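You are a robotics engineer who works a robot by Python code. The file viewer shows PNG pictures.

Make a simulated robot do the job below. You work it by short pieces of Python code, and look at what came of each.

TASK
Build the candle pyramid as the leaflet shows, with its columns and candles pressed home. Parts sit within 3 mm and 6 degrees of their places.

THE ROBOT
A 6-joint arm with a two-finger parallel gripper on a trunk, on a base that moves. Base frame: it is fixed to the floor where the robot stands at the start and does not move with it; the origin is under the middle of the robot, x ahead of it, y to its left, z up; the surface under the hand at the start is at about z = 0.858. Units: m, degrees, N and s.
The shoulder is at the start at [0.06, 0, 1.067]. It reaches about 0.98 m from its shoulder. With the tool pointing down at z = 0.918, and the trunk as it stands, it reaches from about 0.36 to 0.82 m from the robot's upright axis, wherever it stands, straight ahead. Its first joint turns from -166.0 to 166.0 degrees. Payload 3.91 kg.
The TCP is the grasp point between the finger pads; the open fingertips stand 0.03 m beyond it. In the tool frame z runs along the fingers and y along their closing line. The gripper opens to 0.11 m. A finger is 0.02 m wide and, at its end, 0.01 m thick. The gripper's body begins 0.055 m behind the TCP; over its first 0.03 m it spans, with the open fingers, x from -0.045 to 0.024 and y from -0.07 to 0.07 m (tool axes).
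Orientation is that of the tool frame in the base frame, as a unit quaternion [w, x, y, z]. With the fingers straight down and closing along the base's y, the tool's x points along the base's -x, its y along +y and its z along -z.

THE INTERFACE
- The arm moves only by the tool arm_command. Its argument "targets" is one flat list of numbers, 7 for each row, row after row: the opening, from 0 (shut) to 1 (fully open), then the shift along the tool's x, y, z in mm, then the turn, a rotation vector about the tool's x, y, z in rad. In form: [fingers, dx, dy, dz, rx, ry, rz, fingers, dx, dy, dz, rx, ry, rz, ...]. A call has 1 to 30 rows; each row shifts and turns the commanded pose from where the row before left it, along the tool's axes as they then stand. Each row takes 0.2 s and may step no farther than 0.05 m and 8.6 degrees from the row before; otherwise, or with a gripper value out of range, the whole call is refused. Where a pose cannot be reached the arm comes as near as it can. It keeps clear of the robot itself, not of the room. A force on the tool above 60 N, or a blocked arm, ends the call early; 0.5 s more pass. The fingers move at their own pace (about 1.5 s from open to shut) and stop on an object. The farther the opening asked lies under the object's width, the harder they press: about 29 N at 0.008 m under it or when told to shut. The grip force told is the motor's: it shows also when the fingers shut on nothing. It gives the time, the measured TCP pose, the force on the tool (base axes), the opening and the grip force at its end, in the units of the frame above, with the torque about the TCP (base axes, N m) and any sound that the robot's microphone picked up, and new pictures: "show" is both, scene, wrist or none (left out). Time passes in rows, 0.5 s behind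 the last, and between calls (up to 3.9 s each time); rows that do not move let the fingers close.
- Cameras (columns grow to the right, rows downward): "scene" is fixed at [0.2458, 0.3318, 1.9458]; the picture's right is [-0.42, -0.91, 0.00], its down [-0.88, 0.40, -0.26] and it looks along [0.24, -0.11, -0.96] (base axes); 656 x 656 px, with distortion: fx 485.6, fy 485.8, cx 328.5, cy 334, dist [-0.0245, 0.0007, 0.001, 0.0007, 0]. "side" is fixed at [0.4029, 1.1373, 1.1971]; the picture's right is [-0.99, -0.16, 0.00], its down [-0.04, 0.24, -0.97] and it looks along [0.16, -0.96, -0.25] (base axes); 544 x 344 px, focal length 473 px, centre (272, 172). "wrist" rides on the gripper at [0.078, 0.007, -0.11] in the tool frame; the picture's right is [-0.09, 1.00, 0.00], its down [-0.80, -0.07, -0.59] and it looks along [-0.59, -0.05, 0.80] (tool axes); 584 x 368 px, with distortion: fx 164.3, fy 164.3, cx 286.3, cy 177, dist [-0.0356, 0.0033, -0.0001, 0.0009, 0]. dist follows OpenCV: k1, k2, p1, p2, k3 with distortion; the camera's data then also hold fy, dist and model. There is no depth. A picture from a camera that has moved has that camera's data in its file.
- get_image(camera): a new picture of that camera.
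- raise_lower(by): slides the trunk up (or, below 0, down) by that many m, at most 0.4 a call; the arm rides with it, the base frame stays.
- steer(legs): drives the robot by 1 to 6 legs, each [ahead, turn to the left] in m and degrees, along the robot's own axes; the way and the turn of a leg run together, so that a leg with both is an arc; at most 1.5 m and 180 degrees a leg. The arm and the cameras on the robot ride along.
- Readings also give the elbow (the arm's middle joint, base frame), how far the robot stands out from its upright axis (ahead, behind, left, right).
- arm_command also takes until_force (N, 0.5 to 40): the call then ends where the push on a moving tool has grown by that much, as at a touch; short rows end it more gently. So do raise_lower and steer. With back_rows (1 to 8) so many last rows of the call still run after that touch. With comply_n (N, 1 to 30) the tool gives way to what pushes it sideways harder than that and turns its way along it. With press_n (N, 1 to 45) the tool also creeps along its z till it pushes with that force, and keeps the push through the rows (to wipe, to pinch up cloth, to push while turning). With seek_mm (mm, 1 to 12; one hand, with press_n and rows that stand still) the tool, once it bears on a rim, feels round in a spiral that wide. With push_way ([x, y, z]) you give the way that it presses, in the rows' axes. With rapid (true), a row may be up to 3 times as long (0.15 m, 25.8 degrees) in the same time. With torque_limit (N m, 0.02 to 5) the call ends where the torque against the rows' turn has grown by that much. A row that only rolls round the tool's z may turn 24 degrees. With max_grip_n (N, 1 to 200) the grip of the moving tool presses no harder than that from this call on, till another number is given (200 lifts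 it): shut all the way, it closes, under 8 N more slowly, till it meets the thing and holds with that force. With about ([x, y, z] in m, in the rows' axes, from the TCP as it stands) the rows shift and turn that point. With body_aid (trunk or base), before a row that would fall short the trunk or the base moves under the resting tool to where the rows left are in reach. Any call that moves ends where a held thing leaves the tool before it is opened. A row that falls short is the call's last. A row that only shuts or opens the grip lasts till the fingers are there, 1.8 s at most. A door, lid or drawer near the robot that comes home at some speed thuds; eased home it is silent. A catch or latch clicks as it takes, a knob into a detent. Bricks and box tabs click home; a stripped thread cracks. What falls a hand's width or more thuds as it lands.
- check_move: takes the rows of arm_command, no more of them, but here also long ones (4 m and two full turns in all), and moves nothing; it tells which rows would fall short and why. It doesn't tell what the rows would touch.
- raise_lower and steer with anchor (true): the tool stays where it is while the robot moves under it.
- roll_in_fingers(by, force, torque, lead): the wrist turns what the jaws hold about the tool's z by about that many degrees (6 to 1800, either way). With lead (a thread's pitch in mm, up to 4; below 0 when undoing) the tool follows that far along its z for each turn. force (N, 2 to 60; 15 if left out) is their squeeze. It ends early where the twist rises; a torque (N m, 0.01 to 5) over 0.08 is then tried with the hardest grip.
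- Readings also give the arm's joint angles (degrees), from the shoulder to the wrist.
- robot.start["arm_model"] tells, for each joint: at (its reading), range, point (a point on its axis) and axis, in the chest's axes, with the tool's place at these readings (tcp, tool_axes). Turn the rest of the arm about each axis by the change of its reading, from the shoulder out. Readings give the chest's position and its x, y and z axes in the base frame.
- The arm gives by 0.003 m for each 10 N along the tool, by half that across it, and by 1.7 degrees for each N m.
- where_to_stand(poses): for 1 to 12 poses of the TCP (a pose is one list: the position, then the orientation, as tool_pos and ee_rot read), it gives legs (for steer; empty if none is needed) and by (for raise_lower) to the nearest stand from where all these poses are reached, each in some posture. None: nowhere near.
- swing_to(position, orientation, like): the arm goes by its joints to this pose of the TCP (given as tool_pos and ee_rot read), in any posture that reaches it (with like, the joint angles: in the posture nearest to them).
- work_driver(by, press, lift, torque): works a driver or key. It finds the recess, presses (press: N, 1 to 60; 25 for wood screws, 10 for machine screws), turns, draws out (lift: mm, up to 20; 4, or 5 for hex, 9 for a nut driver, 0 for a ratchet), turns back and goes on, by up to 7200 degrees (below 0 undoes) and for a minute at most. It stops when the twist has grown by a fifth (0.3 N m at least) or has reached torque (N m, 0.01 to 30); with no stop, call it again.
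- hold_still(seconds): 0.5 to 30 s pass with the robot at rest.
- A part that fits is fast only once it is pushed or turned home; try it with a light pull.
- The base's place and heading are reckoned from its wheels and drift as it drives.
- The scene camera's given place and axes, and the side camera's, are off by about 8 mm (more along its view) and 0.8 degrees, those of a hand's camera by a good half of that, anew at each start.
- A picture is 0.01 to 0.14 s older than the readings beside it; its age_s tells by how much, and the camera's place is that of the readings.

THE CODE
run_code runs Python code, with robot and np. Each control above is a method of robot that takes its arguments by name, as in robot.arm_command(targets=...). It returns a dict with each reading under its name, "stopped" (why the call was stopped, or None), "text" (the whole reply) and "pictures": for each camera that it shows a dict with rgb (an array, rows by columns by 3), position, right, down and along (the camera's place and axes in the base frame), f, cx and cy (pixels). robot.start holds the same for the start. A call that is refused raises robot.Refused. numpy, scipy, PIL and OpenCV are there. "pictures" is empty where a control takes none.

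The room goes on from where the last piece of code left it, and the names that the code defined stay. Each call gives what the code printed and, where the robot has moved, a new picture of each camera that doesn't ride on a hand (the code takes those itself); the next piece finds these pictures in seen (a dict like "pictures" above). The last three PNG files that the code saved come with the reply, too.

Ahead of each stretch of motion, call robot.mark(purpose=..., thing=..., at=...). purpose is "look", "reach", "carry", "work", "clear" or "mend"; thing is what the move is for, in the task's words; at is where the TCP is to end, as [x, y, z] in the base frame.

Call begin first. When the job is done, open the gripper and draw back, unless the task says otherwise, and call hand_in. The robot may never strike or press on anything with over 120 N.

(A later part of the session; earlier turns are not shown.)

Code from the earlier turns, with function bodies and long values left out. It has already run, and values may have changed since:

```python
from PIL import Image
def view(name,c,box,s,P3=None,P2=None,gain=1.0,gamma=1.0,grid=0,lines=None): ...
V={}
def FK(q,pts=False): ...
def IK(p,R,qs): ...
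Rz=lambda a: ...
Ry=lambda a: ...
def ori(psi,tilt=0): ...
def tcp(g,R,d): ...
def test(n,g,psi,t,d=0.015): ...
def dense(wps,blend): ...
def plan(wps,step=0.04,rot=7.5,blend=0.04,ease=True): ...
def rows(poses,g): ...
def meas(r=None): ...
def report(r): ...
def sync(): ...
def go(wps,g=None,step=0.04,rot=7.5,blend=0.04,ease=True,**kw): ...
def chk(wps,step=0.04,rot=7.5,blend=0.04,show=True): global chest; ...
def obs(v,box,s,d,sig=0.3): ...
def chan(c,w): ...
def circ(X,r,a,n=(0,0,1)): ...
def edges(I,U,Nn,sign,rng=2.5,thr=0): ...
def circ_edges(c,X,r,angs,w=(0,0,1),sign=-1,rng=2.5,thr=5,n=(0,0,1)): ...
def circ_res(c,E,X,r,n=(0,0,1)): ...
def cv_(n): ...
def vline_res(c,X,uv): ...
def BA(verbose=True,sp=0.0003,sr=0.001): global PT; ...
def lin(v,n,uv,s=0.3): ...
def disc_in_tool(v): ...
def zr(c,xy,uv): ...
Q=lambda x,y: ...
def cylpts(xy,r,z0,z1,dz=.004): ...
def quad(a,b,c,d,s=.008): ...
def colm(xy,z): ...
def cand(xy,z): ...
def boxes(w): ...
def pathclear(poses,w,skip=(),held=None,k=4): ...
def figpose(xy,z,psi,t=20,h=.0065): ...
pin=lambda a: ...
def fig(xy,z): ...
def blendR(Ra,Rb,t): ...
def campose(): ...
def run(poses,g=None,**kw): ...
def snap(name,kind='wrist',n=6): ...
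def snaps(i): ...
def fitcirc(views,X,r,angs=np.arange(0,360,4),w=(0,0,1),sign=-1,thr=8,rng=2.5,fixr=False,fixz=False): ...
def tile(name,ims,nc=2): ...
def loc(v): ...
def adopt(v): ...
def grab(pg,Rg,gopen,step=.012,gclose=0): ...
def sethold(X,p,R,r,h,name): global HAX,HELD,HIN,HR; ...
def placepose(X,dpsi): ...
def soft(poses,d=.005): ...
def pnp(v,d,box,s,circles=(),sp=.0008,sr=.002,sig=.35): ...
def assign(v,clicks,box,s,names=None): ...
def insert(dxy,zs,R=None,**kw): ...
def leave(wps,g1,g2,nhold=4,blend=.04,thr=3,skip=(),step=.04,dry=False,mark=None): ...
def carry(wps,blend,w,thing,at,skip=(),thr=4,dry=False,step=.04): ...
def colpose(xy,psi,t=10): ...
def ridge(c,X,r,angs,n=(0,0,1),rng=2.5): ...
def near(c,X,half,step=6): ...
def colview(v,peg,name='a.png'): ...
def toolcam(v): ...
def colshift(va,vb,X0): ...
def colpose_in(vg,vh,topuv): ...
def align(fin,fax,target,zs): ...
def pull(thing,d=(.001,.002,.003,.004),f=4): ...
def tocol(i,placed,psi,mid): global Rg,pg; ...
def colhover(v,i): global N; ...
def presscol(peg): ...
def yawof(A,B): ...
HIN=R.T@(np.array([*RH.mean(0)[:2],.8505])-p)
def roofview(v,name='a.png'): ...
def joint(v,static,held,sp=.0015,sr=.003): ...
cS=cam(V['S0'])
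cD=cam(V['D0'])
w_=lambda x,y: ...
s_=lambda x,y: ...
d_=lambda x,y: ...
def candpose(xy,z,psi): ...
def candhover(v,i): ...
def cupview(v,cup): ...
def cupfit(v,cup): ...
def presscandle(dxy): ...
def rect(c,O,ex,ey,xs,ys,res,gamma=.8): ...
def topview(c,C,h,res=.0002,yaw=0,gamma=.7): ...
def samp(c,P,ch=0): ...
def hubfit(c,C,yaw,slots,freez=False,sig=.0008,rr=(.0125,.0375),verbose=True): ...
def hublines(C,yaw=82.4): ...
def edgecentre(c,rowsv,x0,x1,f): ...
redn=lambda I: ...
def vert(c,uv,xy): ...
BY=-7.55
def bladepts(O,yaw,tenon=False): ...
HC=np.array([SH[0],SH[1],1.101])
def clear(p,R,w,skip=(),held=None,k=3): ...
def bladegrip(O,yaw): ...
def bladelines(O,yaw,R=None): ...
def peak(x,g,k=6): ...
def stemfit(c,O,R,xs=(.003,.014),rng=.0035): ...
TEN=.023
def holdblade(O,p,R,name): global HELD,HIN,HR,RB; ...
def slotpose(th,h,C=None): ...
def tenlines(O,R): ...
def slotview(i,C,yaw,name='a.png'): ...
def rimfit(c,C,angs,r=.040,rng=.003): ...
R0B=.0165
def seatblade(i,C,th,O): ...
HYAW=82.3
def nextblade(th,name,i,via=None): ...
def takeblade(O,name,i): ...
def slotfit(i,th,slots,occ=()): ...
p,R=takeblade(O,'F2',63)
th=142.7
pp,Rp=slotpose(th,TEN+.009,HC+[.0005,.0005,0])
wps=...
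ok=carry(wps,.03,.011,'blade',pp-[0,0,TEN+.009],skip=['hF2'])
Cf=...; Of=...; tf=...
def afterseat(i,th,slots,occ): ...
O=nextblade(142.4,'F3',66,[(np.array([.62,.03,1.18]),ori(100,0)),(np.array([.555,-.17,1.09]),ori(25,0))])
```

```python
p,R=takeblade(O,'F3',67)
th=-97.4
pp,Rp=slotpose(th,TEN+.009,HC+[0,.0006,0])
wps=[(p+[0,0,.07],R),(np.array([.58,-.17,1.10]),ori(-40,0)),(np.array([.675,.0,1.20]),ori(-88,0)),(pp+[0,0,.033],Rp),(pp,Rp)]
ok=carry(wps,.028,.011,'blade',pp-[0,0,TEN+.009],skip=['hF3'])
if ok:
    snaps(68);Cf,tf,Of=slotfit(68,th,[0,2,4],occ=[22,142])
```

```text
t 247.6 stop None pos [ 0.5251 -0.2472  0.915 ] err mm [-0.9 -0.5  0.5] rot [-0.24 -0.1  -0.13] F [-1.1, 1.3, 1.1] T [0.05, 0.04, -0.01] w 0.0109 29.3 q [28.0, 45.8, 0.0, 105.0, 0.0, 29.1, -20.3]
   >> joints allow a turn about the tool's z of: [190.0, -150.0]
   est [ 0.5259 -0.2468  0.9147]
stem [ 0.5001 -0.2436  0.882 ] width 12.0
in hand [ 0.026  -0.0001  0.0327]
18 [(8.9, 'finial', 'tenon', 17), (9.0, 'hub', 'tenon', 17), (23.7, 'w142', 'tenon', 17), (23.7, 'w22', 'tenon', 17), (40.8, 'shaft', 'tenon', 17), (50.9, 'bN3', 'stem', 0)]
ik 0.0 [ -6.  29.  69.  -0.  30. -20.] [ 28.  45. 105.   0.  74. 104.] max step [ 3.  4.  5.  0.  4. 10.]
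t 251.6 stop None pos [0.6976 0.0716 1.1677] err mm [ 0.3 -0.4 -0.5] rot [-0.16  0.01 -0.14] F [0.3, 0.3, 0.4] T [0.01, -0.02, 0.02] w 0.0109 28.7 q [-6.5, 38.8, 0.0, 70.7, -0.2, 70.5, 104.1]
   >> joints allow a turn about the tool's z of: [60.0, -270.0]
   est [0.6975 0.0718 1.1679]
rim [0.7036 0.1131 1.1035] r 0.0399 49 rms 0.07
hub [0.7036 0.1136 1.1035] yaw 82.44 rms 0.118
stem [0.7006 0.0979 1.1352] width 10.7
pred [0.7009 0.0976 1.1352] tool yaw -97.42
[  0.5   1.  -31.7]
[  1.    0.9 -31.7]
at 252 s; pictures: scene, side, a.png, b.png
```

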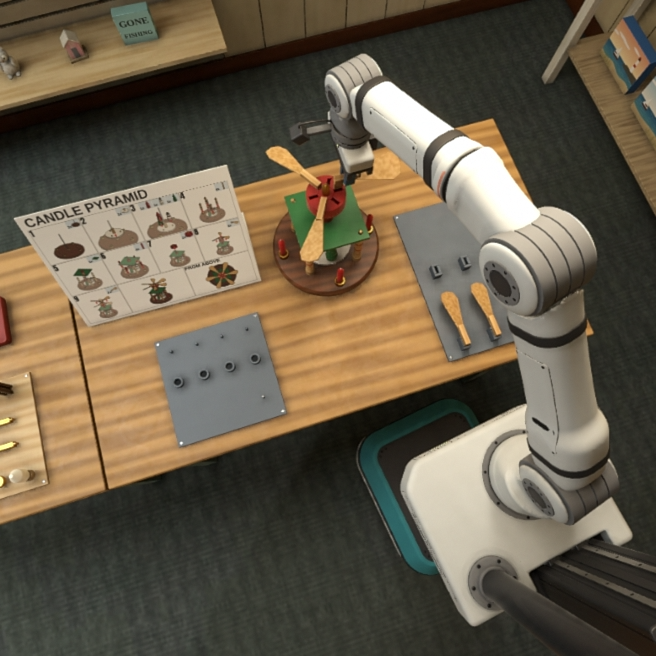

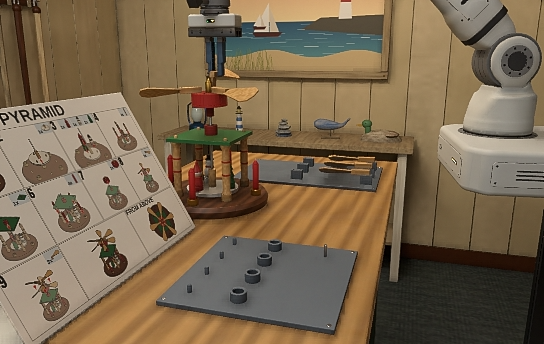

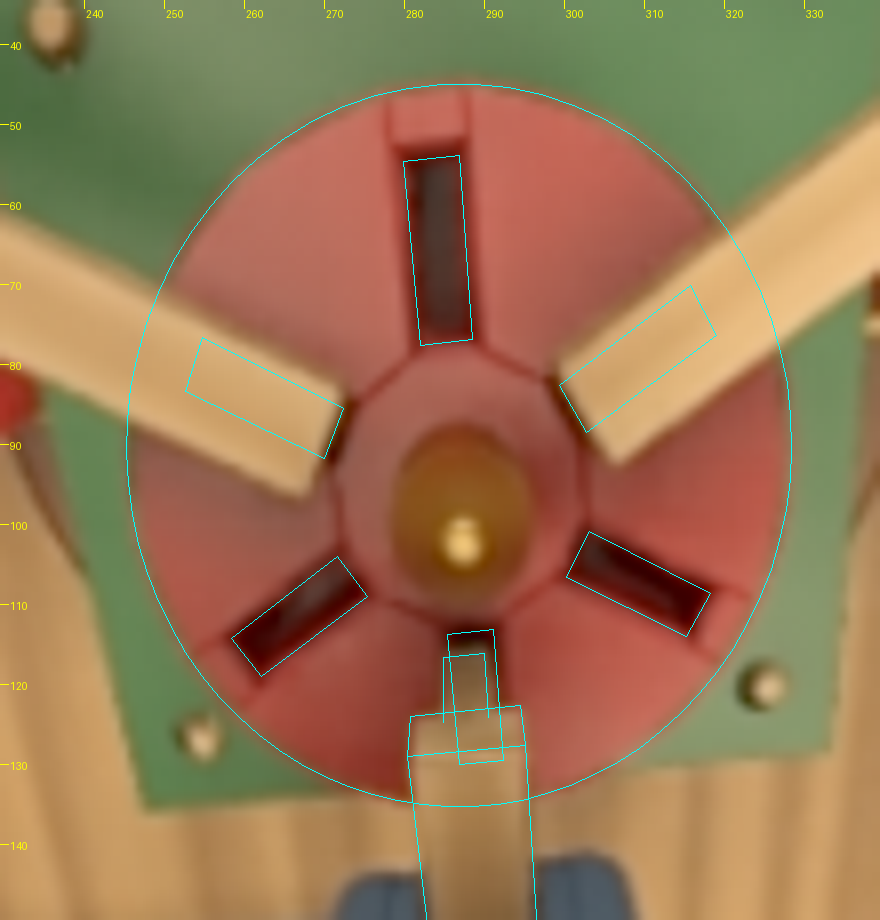

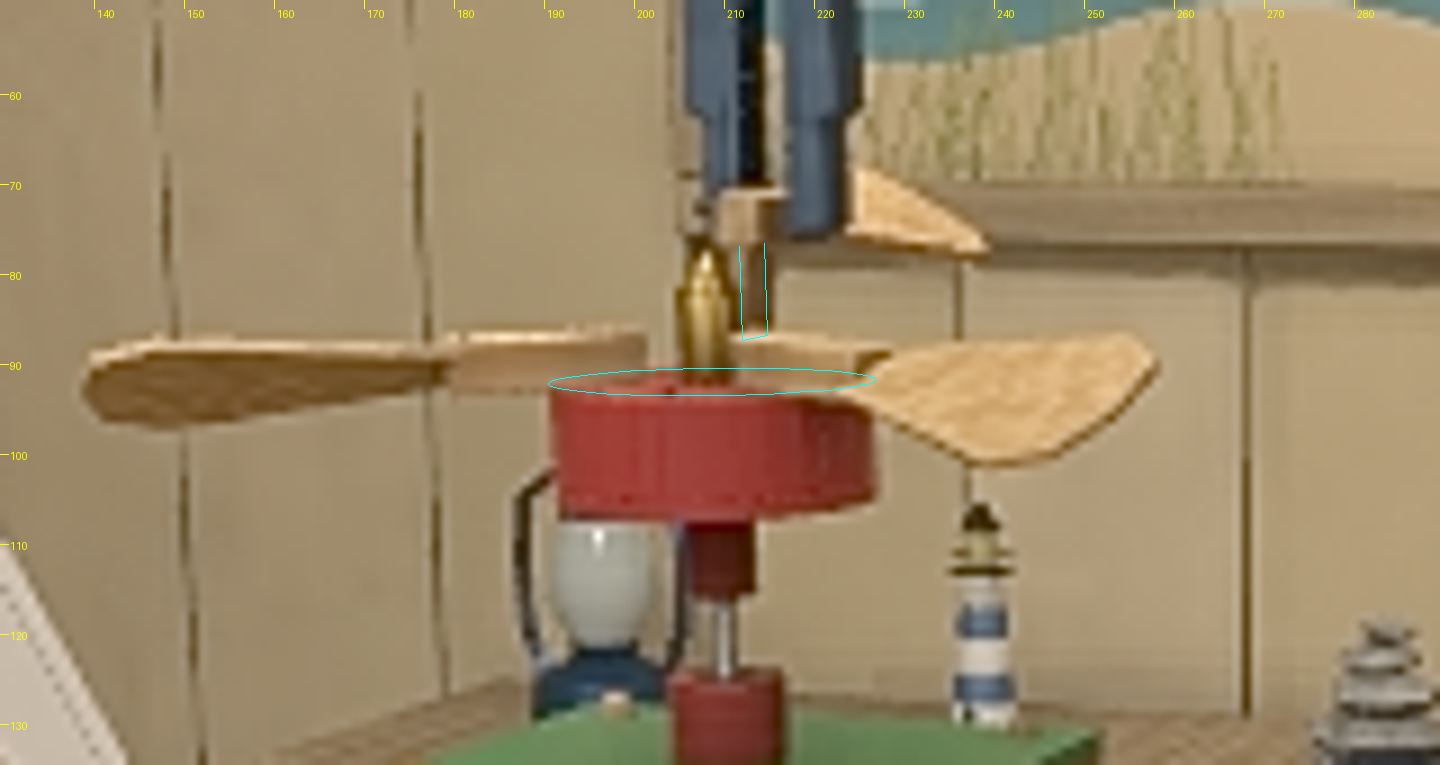

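```python
p,R=loc('W68');Of=(Of+p+R@HIN)/2
r=seatblade(68,Cf,tf,Of)
t3=afterseat(69,tf,[0,2,4],[22,142])
```

```text
shift [  0.7  -0.7 -31.7]
t 254.3 stop stopped in row 11: the force on the tool changed by as much as was asked; the commanded pose now lies on the row's line, as far along as the tool got pos [0.6971 0.0703 1.1371] err mm [-1.1 -0.8  6.9] rot [-0.51  0.12  0.04] F [-0.9, -0.4, -0.1] T [-0.03, 0.02, -0.01] w 0.0109 28.7 q [-6.5, 40.2, 0.0, 73.1, -0.5, 66.8, 104.0]
   >> joints allow a turn about the tool's z of: [60.0, -270.0] | stopped in row 11: the force on the tool changed by as much as was asked; the commanded pose now lies on the row's line, as far along as the tool got
   est [0.6975 0.0704 1.1369]
   went down 31.0 mm, xy [-0.1 -1.5]
stem bottom over hub face 0.7 mm
rim [0.7026 0.1119 1.1035] r 0.0398 44 rms 0.05
hub [0.7026 0.1124 1.1035] yaw 82.92 rms 0.130
stem [0.7005 0.0959 1.104 ] width 11.5
rest offset [ 0.4  0.1 -0.5]
at 254 s; pictures: scene, side, a.png
```

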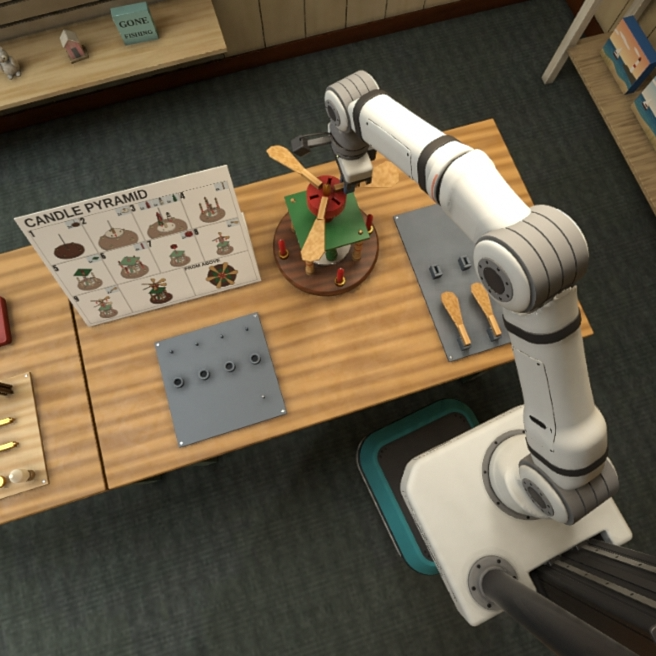

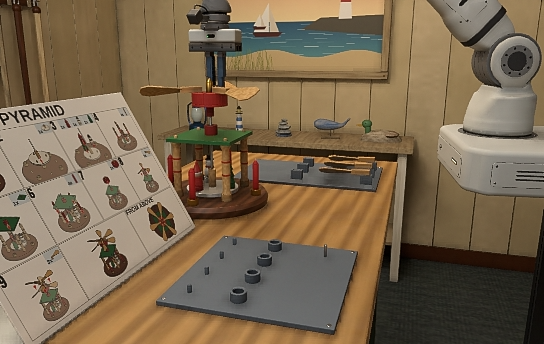

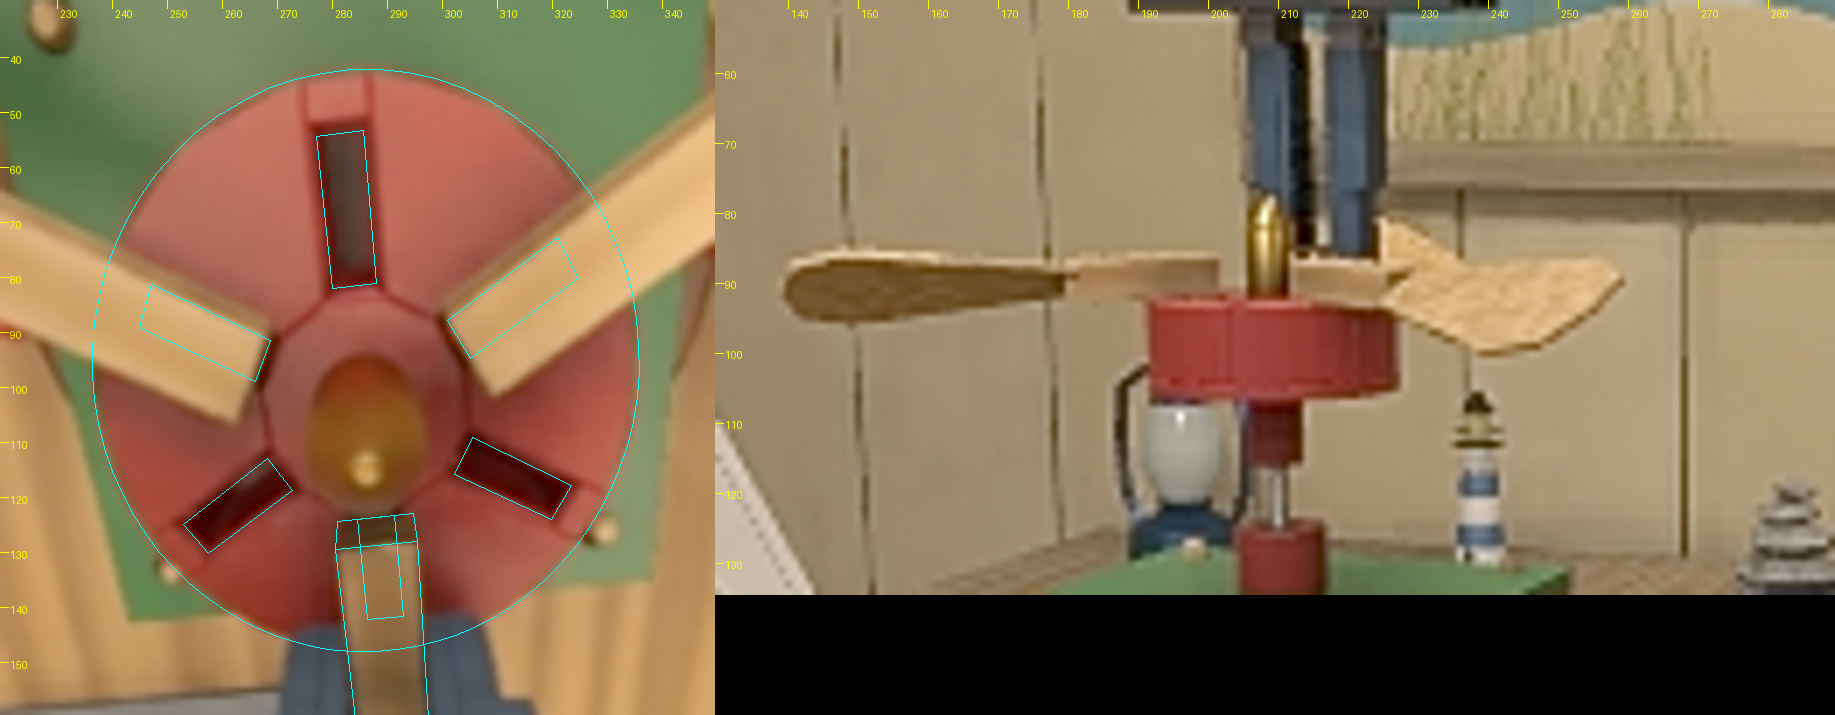

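```python
HYAW=82.6
O=nextblade(-97.3,'N1',70,[(np.array([.59,.0,1.175]),ori(-65,0)),(np.array([.42,-.06,1.07]),ori(-20,0))])
hubfit(dict(cS,rgb=V['S70']['rgb']),HC,82.4,[0,2],sig=.0011)
```

```text
18 [(6.5, 'w-97', 'tip-', 0), (11.6, 'bN1', 'tip+', 17), (22.0, 'hN1', 'tip+', 17), (28.4, 'finial', 'tip-', 0), (36.1, 'w22', 'tip+', 0)]
ik 0.0 [-6. 12. 70. -0.  7. -6.] [ 14.  40. 144.  -0.  73. 104.] max step [ 2.  6.  7.  0.  8. 10.]
t 258.6 stop None pos [ 0.363  -0.07    0.9336] err mm [-0.4  3.7  1.1] rot [ 0.22 -0.13 -0.25] F [-0.4, -0.2, -0.5] T [-0.01, 0.01, 0.01] w 0.0289 0.1 q [13.4, 29.7, 0.0, 143.8, 1.5, 6.4, -7.1]
   >> joints allow a turn about the tool's z of: [180.0, -170.0]
   est [ 0.3632 -0.0725  0.9329]
stem [ 0.3373 -0.0716  0.882 ] width 12.0
off [-0.0003 -0.0017  0.    ]
hub [0.7033 0.1143 1.1035] yaw 82.96 rms 0.073
at 259 s; pictures: scene, side, a.png, b.png
```

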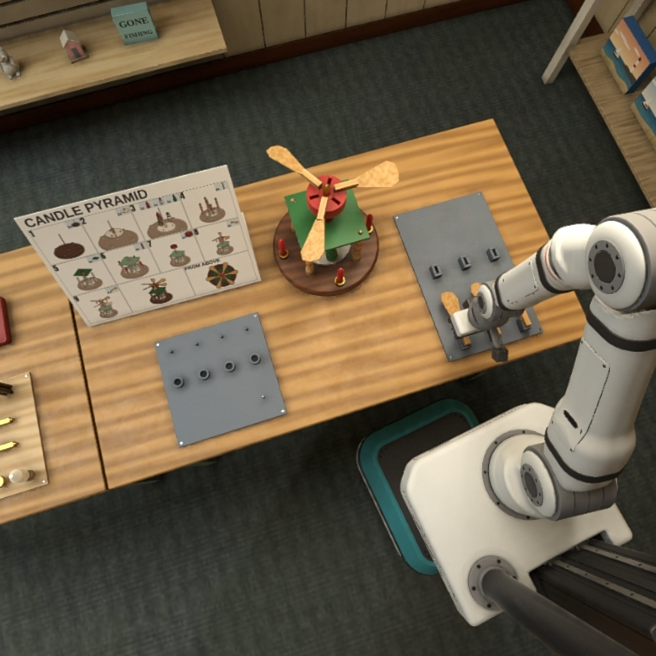

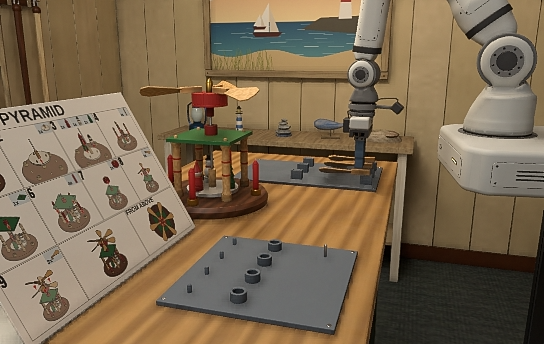

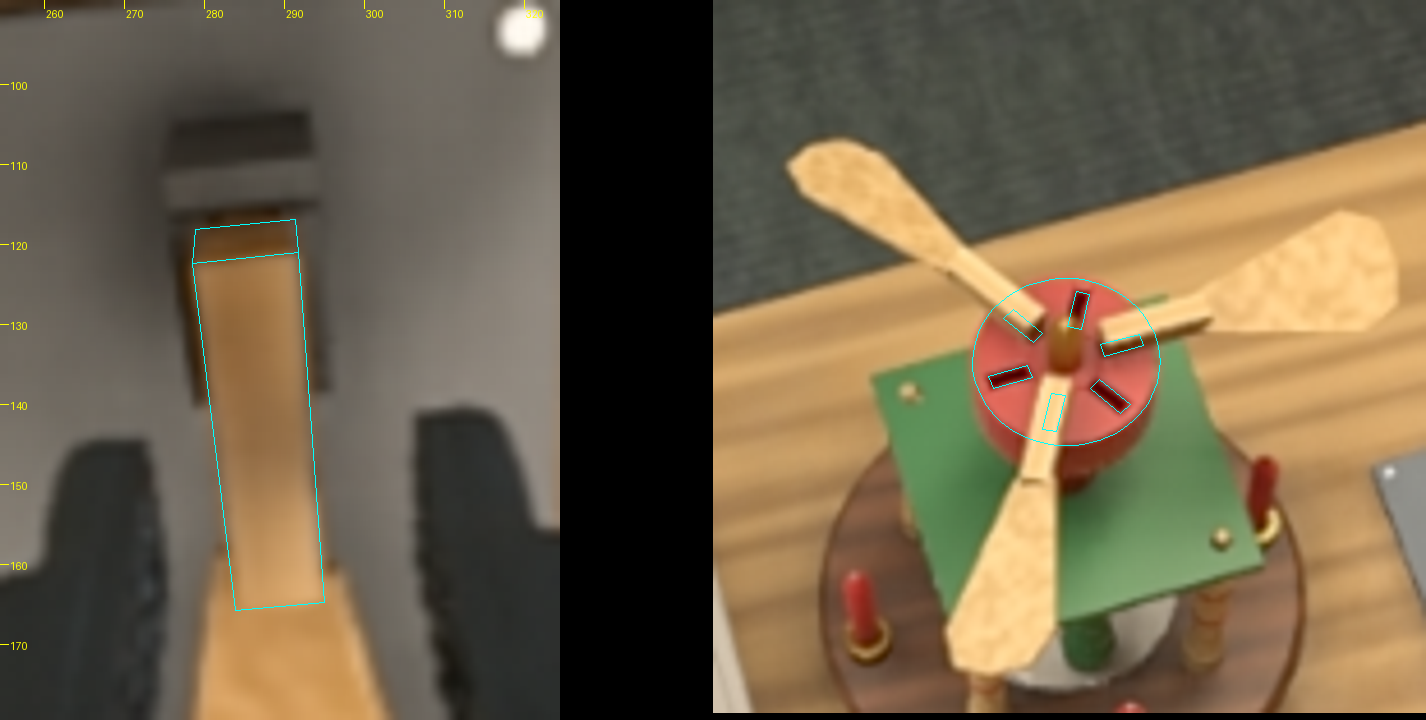

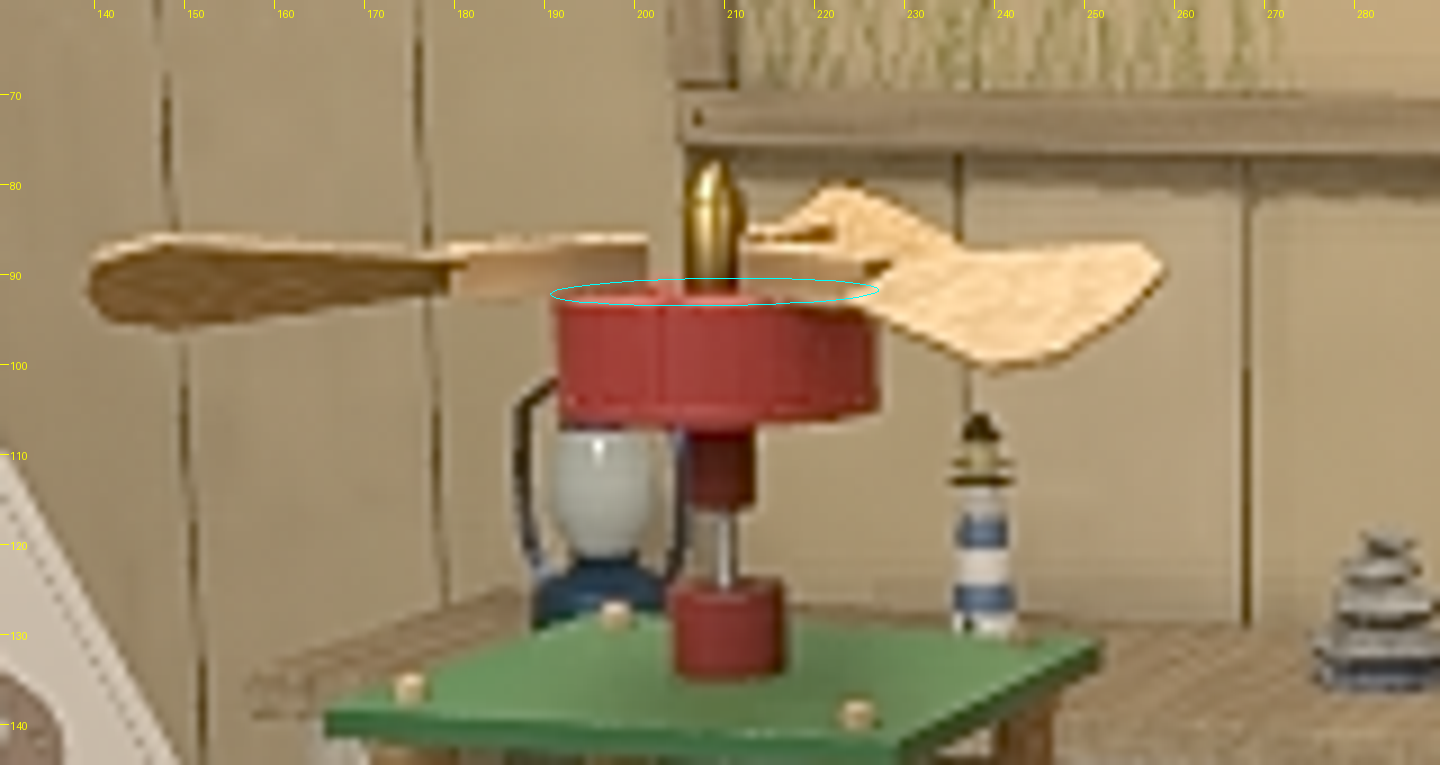

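```python
p,R=takeblade(O,'N1',71)
th=82.7
pp,Rp=slotpose(th,TEN+.009,HC+[0,-.0004,0])
wps=[(p+[0,0,.07],R),(np.array([.46,-.01,1.14]),ori(25,0)),(np.array([.60,.10,1.21]),ori(62,0)),(pp+[0,0,.042],Rp),(pp,Rp)]
ok=carry(wps,.028,.011,'blade',pp-[0,0,TEN+.009],skip=['hN1'])
if ok:
    snaps(72);Cf,tf,Of=slotfit(72,th,[2,4],occ=[22,142,-97])
```

```text
t 260.5 stop None pos [ 0.363  -0.0748  0.9134] err mm [-1.1  0.3 -1.1] rot [ 0.21 -0.24  0.21] F [0.9, 4.0, -0.5] T [0.08, 0.05, -0.05] w 0.0112 29.3 q [14.0, 33.4, 0.0, 143.1, 3.7, 3.4, -10.3]
   >> joints allow a turn about the tool's z of: [190.0, -170.0]
   est [ 0.3639 -0.0748  0.9138]
stem [ 0.3367 -0.0712  0.882 ] width 11.9
in hand [ 0.0275 -0.      0.0318]
18 [(8.7, 'w142', 'tenon', 17), (8.8, 'w22', 'tenon', 17), (9.0, 'hub', 'tenon', 17), (9.1, 'finial', 'tenon', 17), (31.9, 'bN2', 'pad2', 0), (32.6, 'w-97', 'tenon', 17)]
ik 0.0 [-14.   9.  62.  -0.   4. -69.] [ 14.  43. 144.   1.  78.  -7.] max step [ 3.  7. 11.  0.  8.  6.]
t 264.6 stop None pos [0.7096 0.1545 1.1673] err mm [ 1.2 -2.3 -0. ] rot [-0.31  0.18 -0.08] F [0.4, -0.2, -0.1] T [0.01, 0.01, -0.03] w 0.0111 28.8 q [-13.4, 43.4, 0.0, 62.5, -0.2, 74.3, -69.1]
   >> joints allow a turn about the tool's z of: [240.0, -100.0]
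   est [0.7091 0.1563 1.1672]
rim [0.7026 0.1151 1.1035] r 0.0399 38 rms 0.05
hub [0.7024 0.115  1.1035] yaw 83.35 rms 0.149
stem [0.7058 0.1286 1.1354] width 11.5
pred [0.7056 0.129  1.1354] tool yaw 82.68
[  2.7   1.8 -31.9]
[  2.8   1.5 -31.9]
at 265 s; pictures: scene, side, a.png, b.png
```

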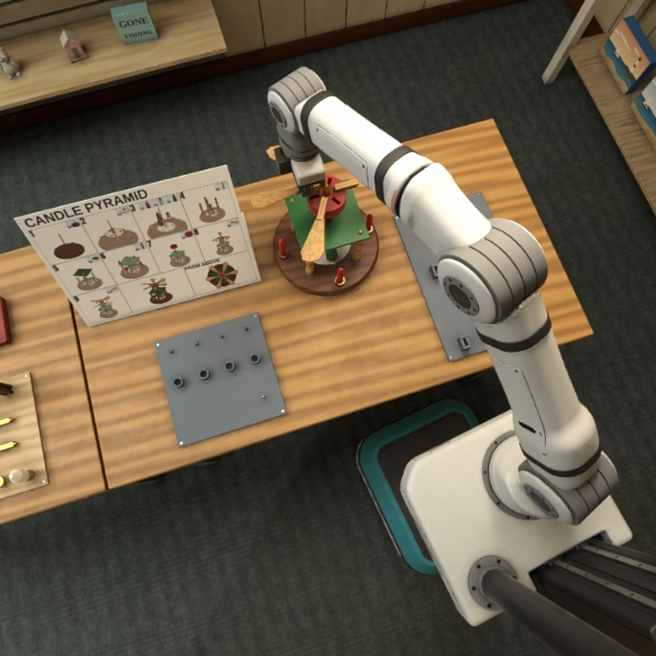

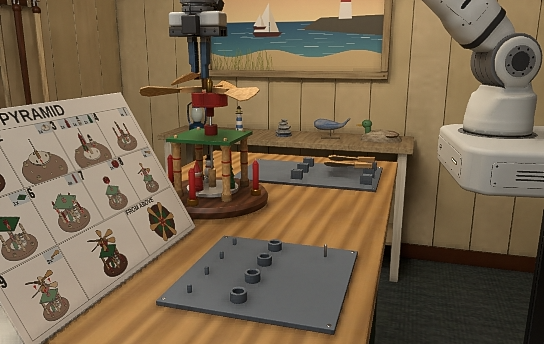

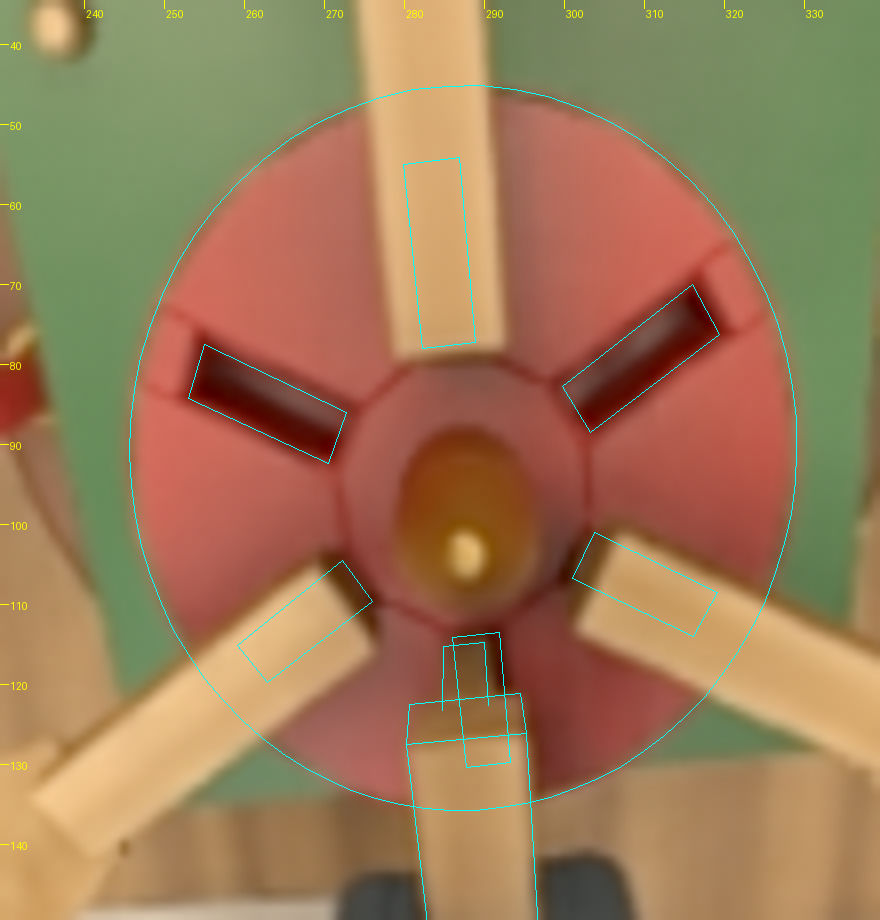

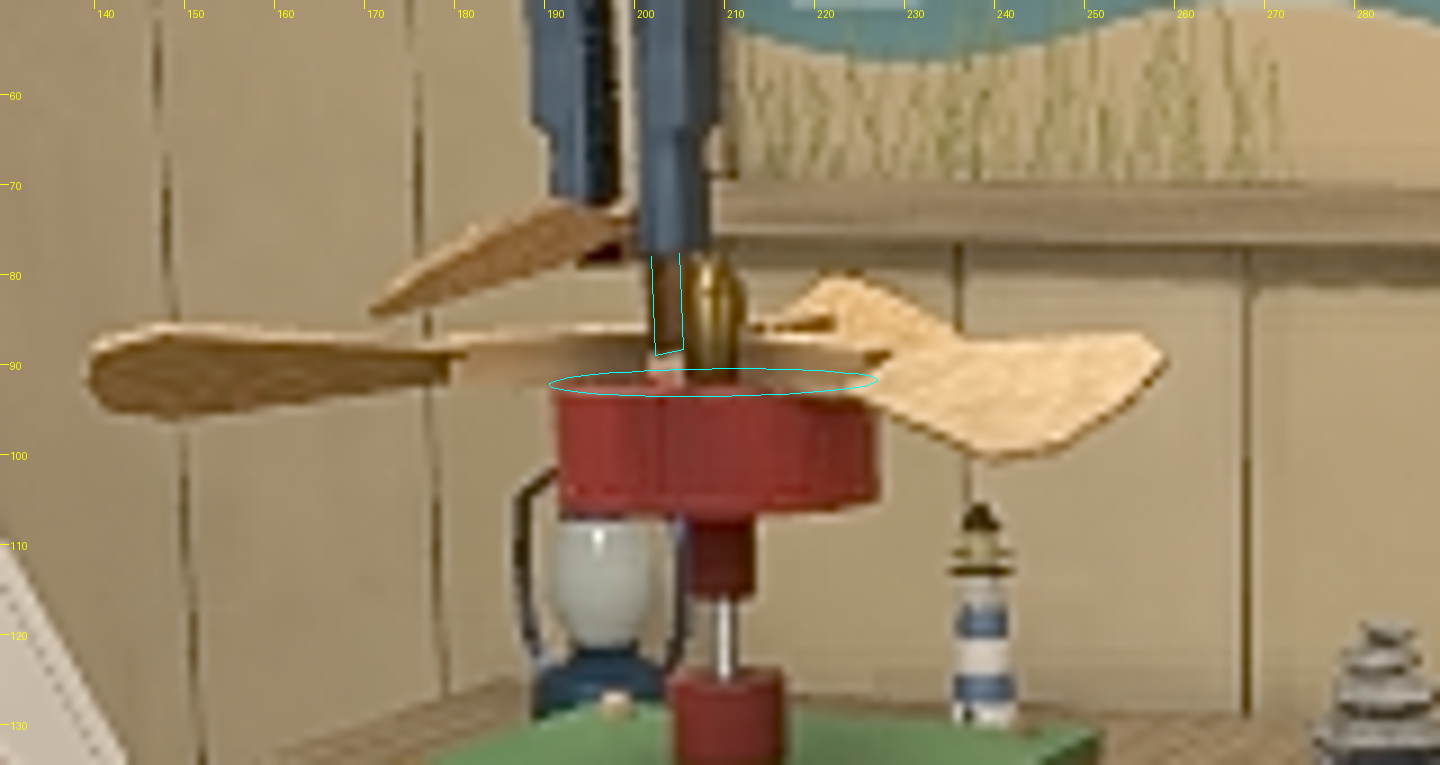

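```python
p,R=loc('W72');Of=(Of+p+R@HIN)/2
r=seatblade(72,Cf,83.0,Of)
t4=afterseat(73,tf,[2,4],[22,142,-97])
```

```text
shift [ -1.1   2.7 -31.9]
t 267.4 stop stopped in row 11: the force on the tool changed by as much as was asked; the commanded pose now lies on the row's line, as far along as the tool got pos [0.7092 0.1585 1.1338] err mm [ 1.2 -0.4  4.5] rot [-0.22  0.12 -0.22] F [0.0, 0.7, 0.8] T [-0.06, -0.01, 0.02] w 0.0111 29.1 q [-13.7, 44.7, 0.0, 65.2, -0.2, 70.3, -68.7]
   >> joints allow a turn about the tool's z of: [240.0, -100.0] | stopped in row 11: the force on the tool changed by as much as was asked; the commanded pose now lies on the row's line, as far along as the tool got
   est [0.7088 0.1592 1.1341]
   went down 33.0 mm, xy [-0.3  2.9]
stem bottom over hub face -1.2 mm
rim [0.7029 0.1153 1.1035] r 0.0397 38 rms 0.05
hub [0.7029 0.1152 1.1035] yaw 82.66 rms 0.122
stem [0.7054 0.1318 1.1025] width 11.7
rest offset [-0.3  0.3  1. ]
at 267 s; pictures: scene, side, a.png
```

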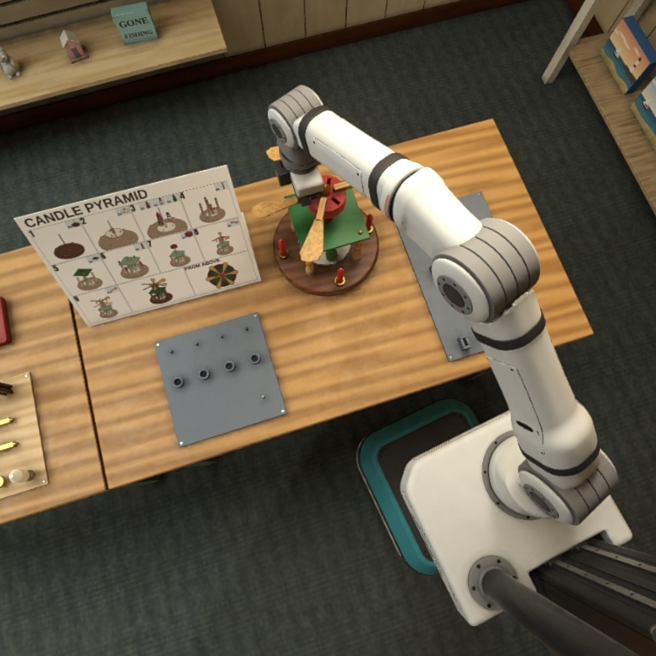

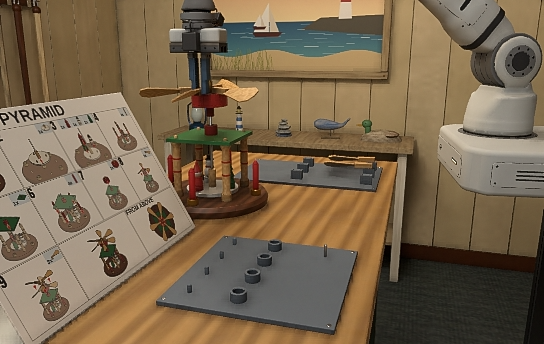

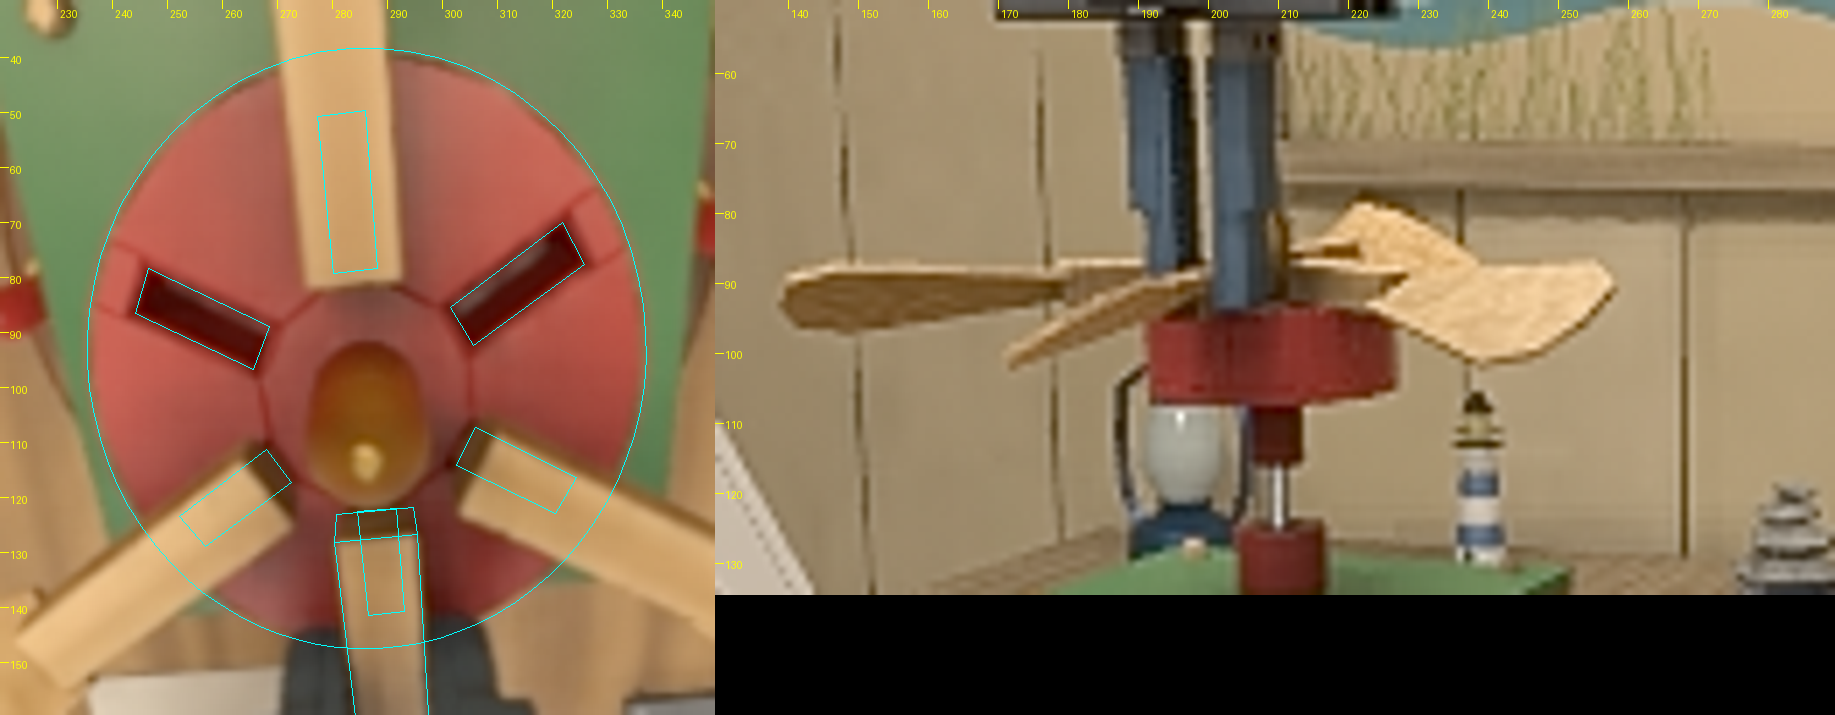

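```python
O=nextblade(82.7,'N2',74,[(np.array([.60,.07,1.19]),ori(58,0)),(np.array([.41,-.11,1.07]),ori(8,0))])
hubfit(dict(cS,rgb=V['S74']['rgb']),HC,82.4,[2,4],sig=.0011,rr=(.02,.0375))
```

```text
19 [(6.5, 'w83', 'tip+', 0), (11.6, 'bN2', 'tip+', 18), (13.2, 'w142', 'tip+', 0), (13.5, 'w22', 'tip-', 0), (22.0, 'hN2', 'tip+', 18)]
ik 0.0 [-14.  12.  62.  -0.   9. -69.] [ 27.  45. 141.  -0.  76. -19.] max step [ 4.  6. 10.  0.  7.  5.]
t 271.9 stop None pos [ 0.3537 -0.1491  0.9327] err mm [ 0.2 -1.   0.2] rot [-0.13 -0.22 -0.02] F [-0.2, 0.4, -0.2] T [-0.01, 0.06, 0.01] w 0.029 0.1 q [26.9, 30.6, 0.0, 140.8, -0.3, 8.4, -19.0]
   >> joints allow a turn about the tool's z of: [190.0, -150.0]
   est [ 0.3539 -0.1486  0.9328]
stem [ 0.326  -0.1437  0.882 ] width 11.8
off [-0.0018  0.0005  0.    ]
hub [0.704  0.1149 1.1035] yaw 82.42 rms 0.072
at 272 s; pictures: scene, side, a.png, b.png
```

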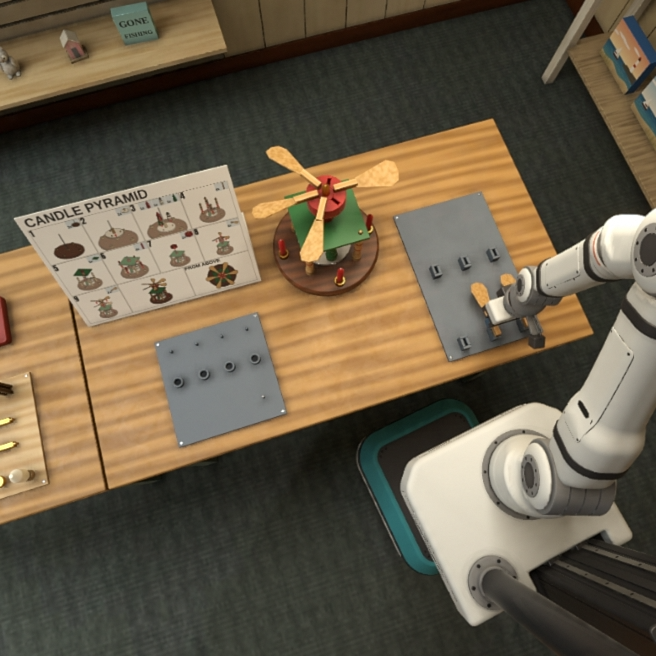

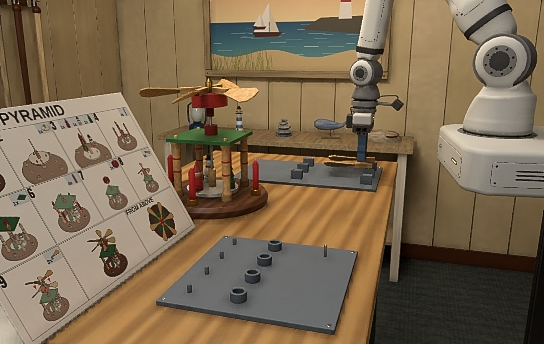

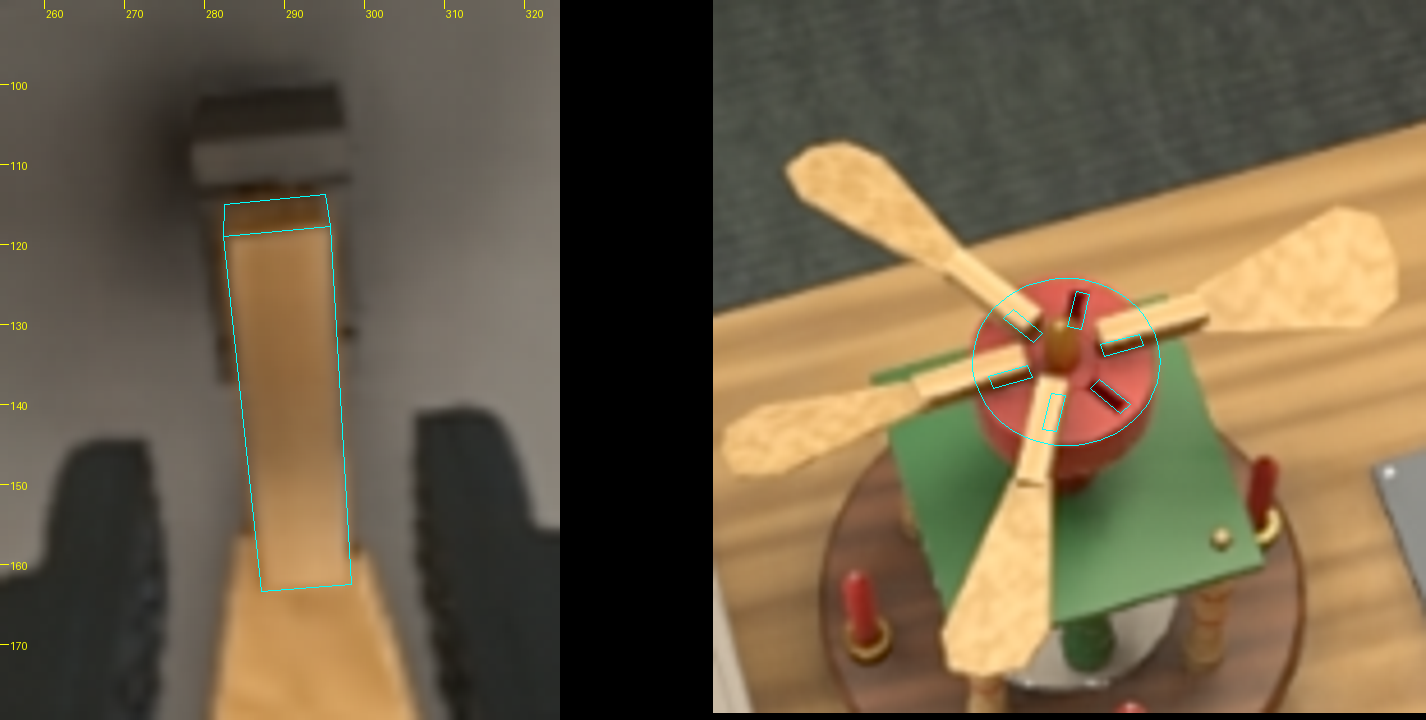

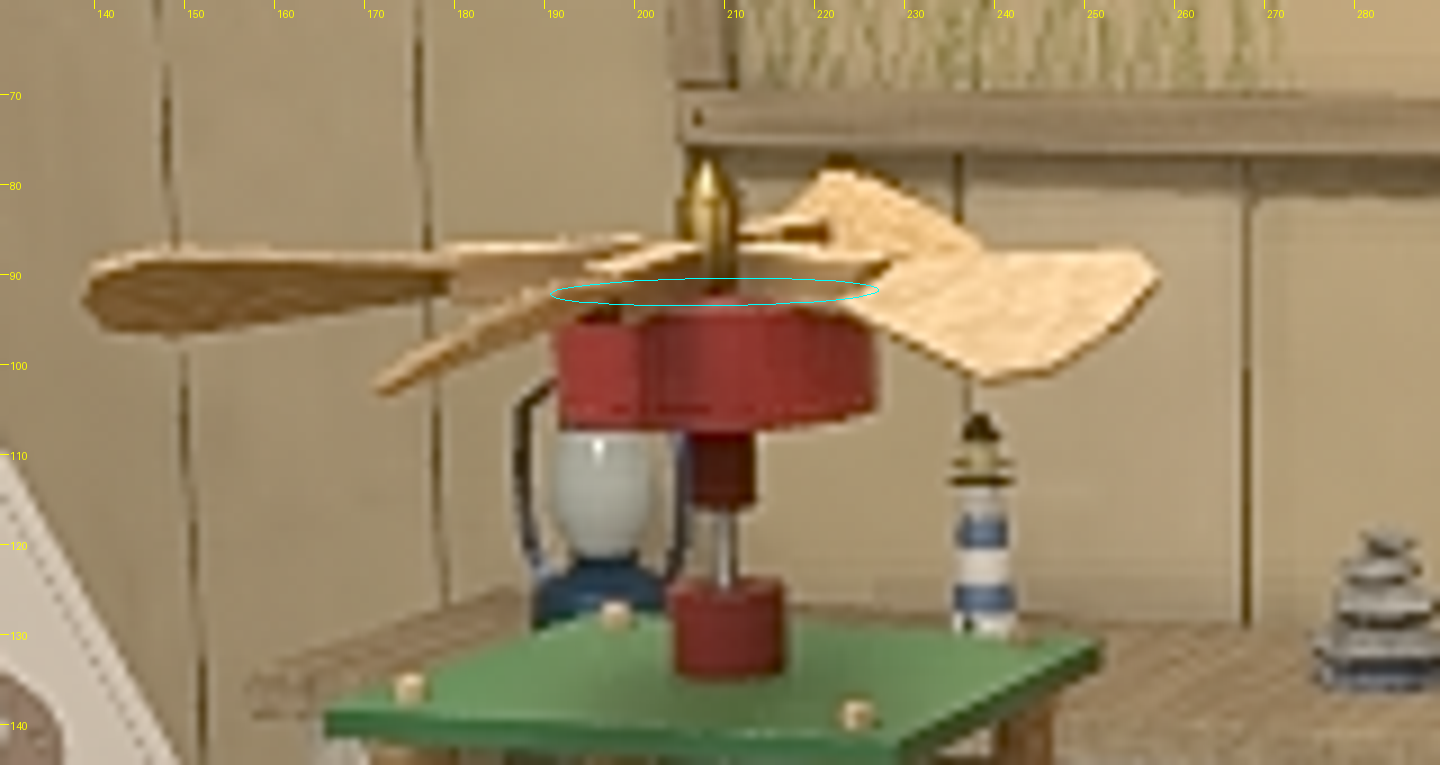

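```python
p,R=takeblade(O,'N2',75)
th=-37.4
pp,Rp=slotpose(th,TEN+.009,HC+[0,.0008,0])
wps=[(p+[0,0,.07],R),(np.array([.47,-.09,1.14]),ori(-18,0)),(np.array([.62,.005,1.21]),ori(-32,0)),(pp+[0,0,.042],Rp),(pp,Rp)]
ok=carry(wps,.028,.011,'blade',pp-[0,0,TEN+.009],skip=['hN2'])
if ok:
    snaps(76);Cf,tf,Of=slotfit(76,th,[2],occ=[22,142,-97,83])
```

```text
t 273.9 stop None pos [ 0.3532 -0.148   0.914 ] err mm [ 0.5 -0.8 -0.5] rot [-0.13 -0.22  0.1 ] F [0.4, -1.3, -0.1] T [-0.01, 0.0, -0.02] w 0.0111 28.9 q [26.7, 34.0, 0.0, 140.6, -0.7, 5.1, -18.4]
   >> joints allow a turn about the tool's z of: [200.0, -160.0]
   est [ 0.353  -0.1473  0.9141]
stem [ 0.3266 -0.144   0.882 ] width 12.1
in hand [ 0.0267 -0.0001  0.0321]
19 [(8.0, 'w22', 'tenon', 18), (9.0, 'finial', 'tenon', 18), (9.0, 'hub', 'tenon', 18), (9.3, 'w-97', 'tenon', 18), (23.5, 'w83', 'tenon', 18), (32.5, 'w142', 'tenon', 18)]
ik 0.0 [ -7.  11.  56.  -0.   6. -19.] [ 27.  46. 141.  -0.  80.  45.] max step [ 3.  6. 10.  0.  7.  6.]
t 278.2 stop None pos [0.737  0.0864 1.1685] err mm [-0.1 -1.7  0.9] rot [ 0.11 -0.04 -0.16] F [-0.5, -0.5, 0.4] T [-0.01, -0.01, -0.01] w 0.0111 29.3 q [-7.3, 45.8, 0.0, 57.9, 0.1, 76.2, 44.8]
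   >> joints allow a turn about the tool's z of: [120.0, -210.0]
   est [0.7372 0.0875 1.1678]
rim [0.7039 0.1138 1.1035] r 0.0397 27 rms 0.09
hub [0.7034 0.114  1.1035] yaw 82.50 rms 0.134
stem [0.7157 0.104  1.1357] width 10.8
pred [0.716  0.1037 1.1357] tool yaw -37.43
[  0.7   0.4 -32.2]
[  1.2   0.6 -32.2]
at 278 s; pictures: scene, side, a.png, b.png
```

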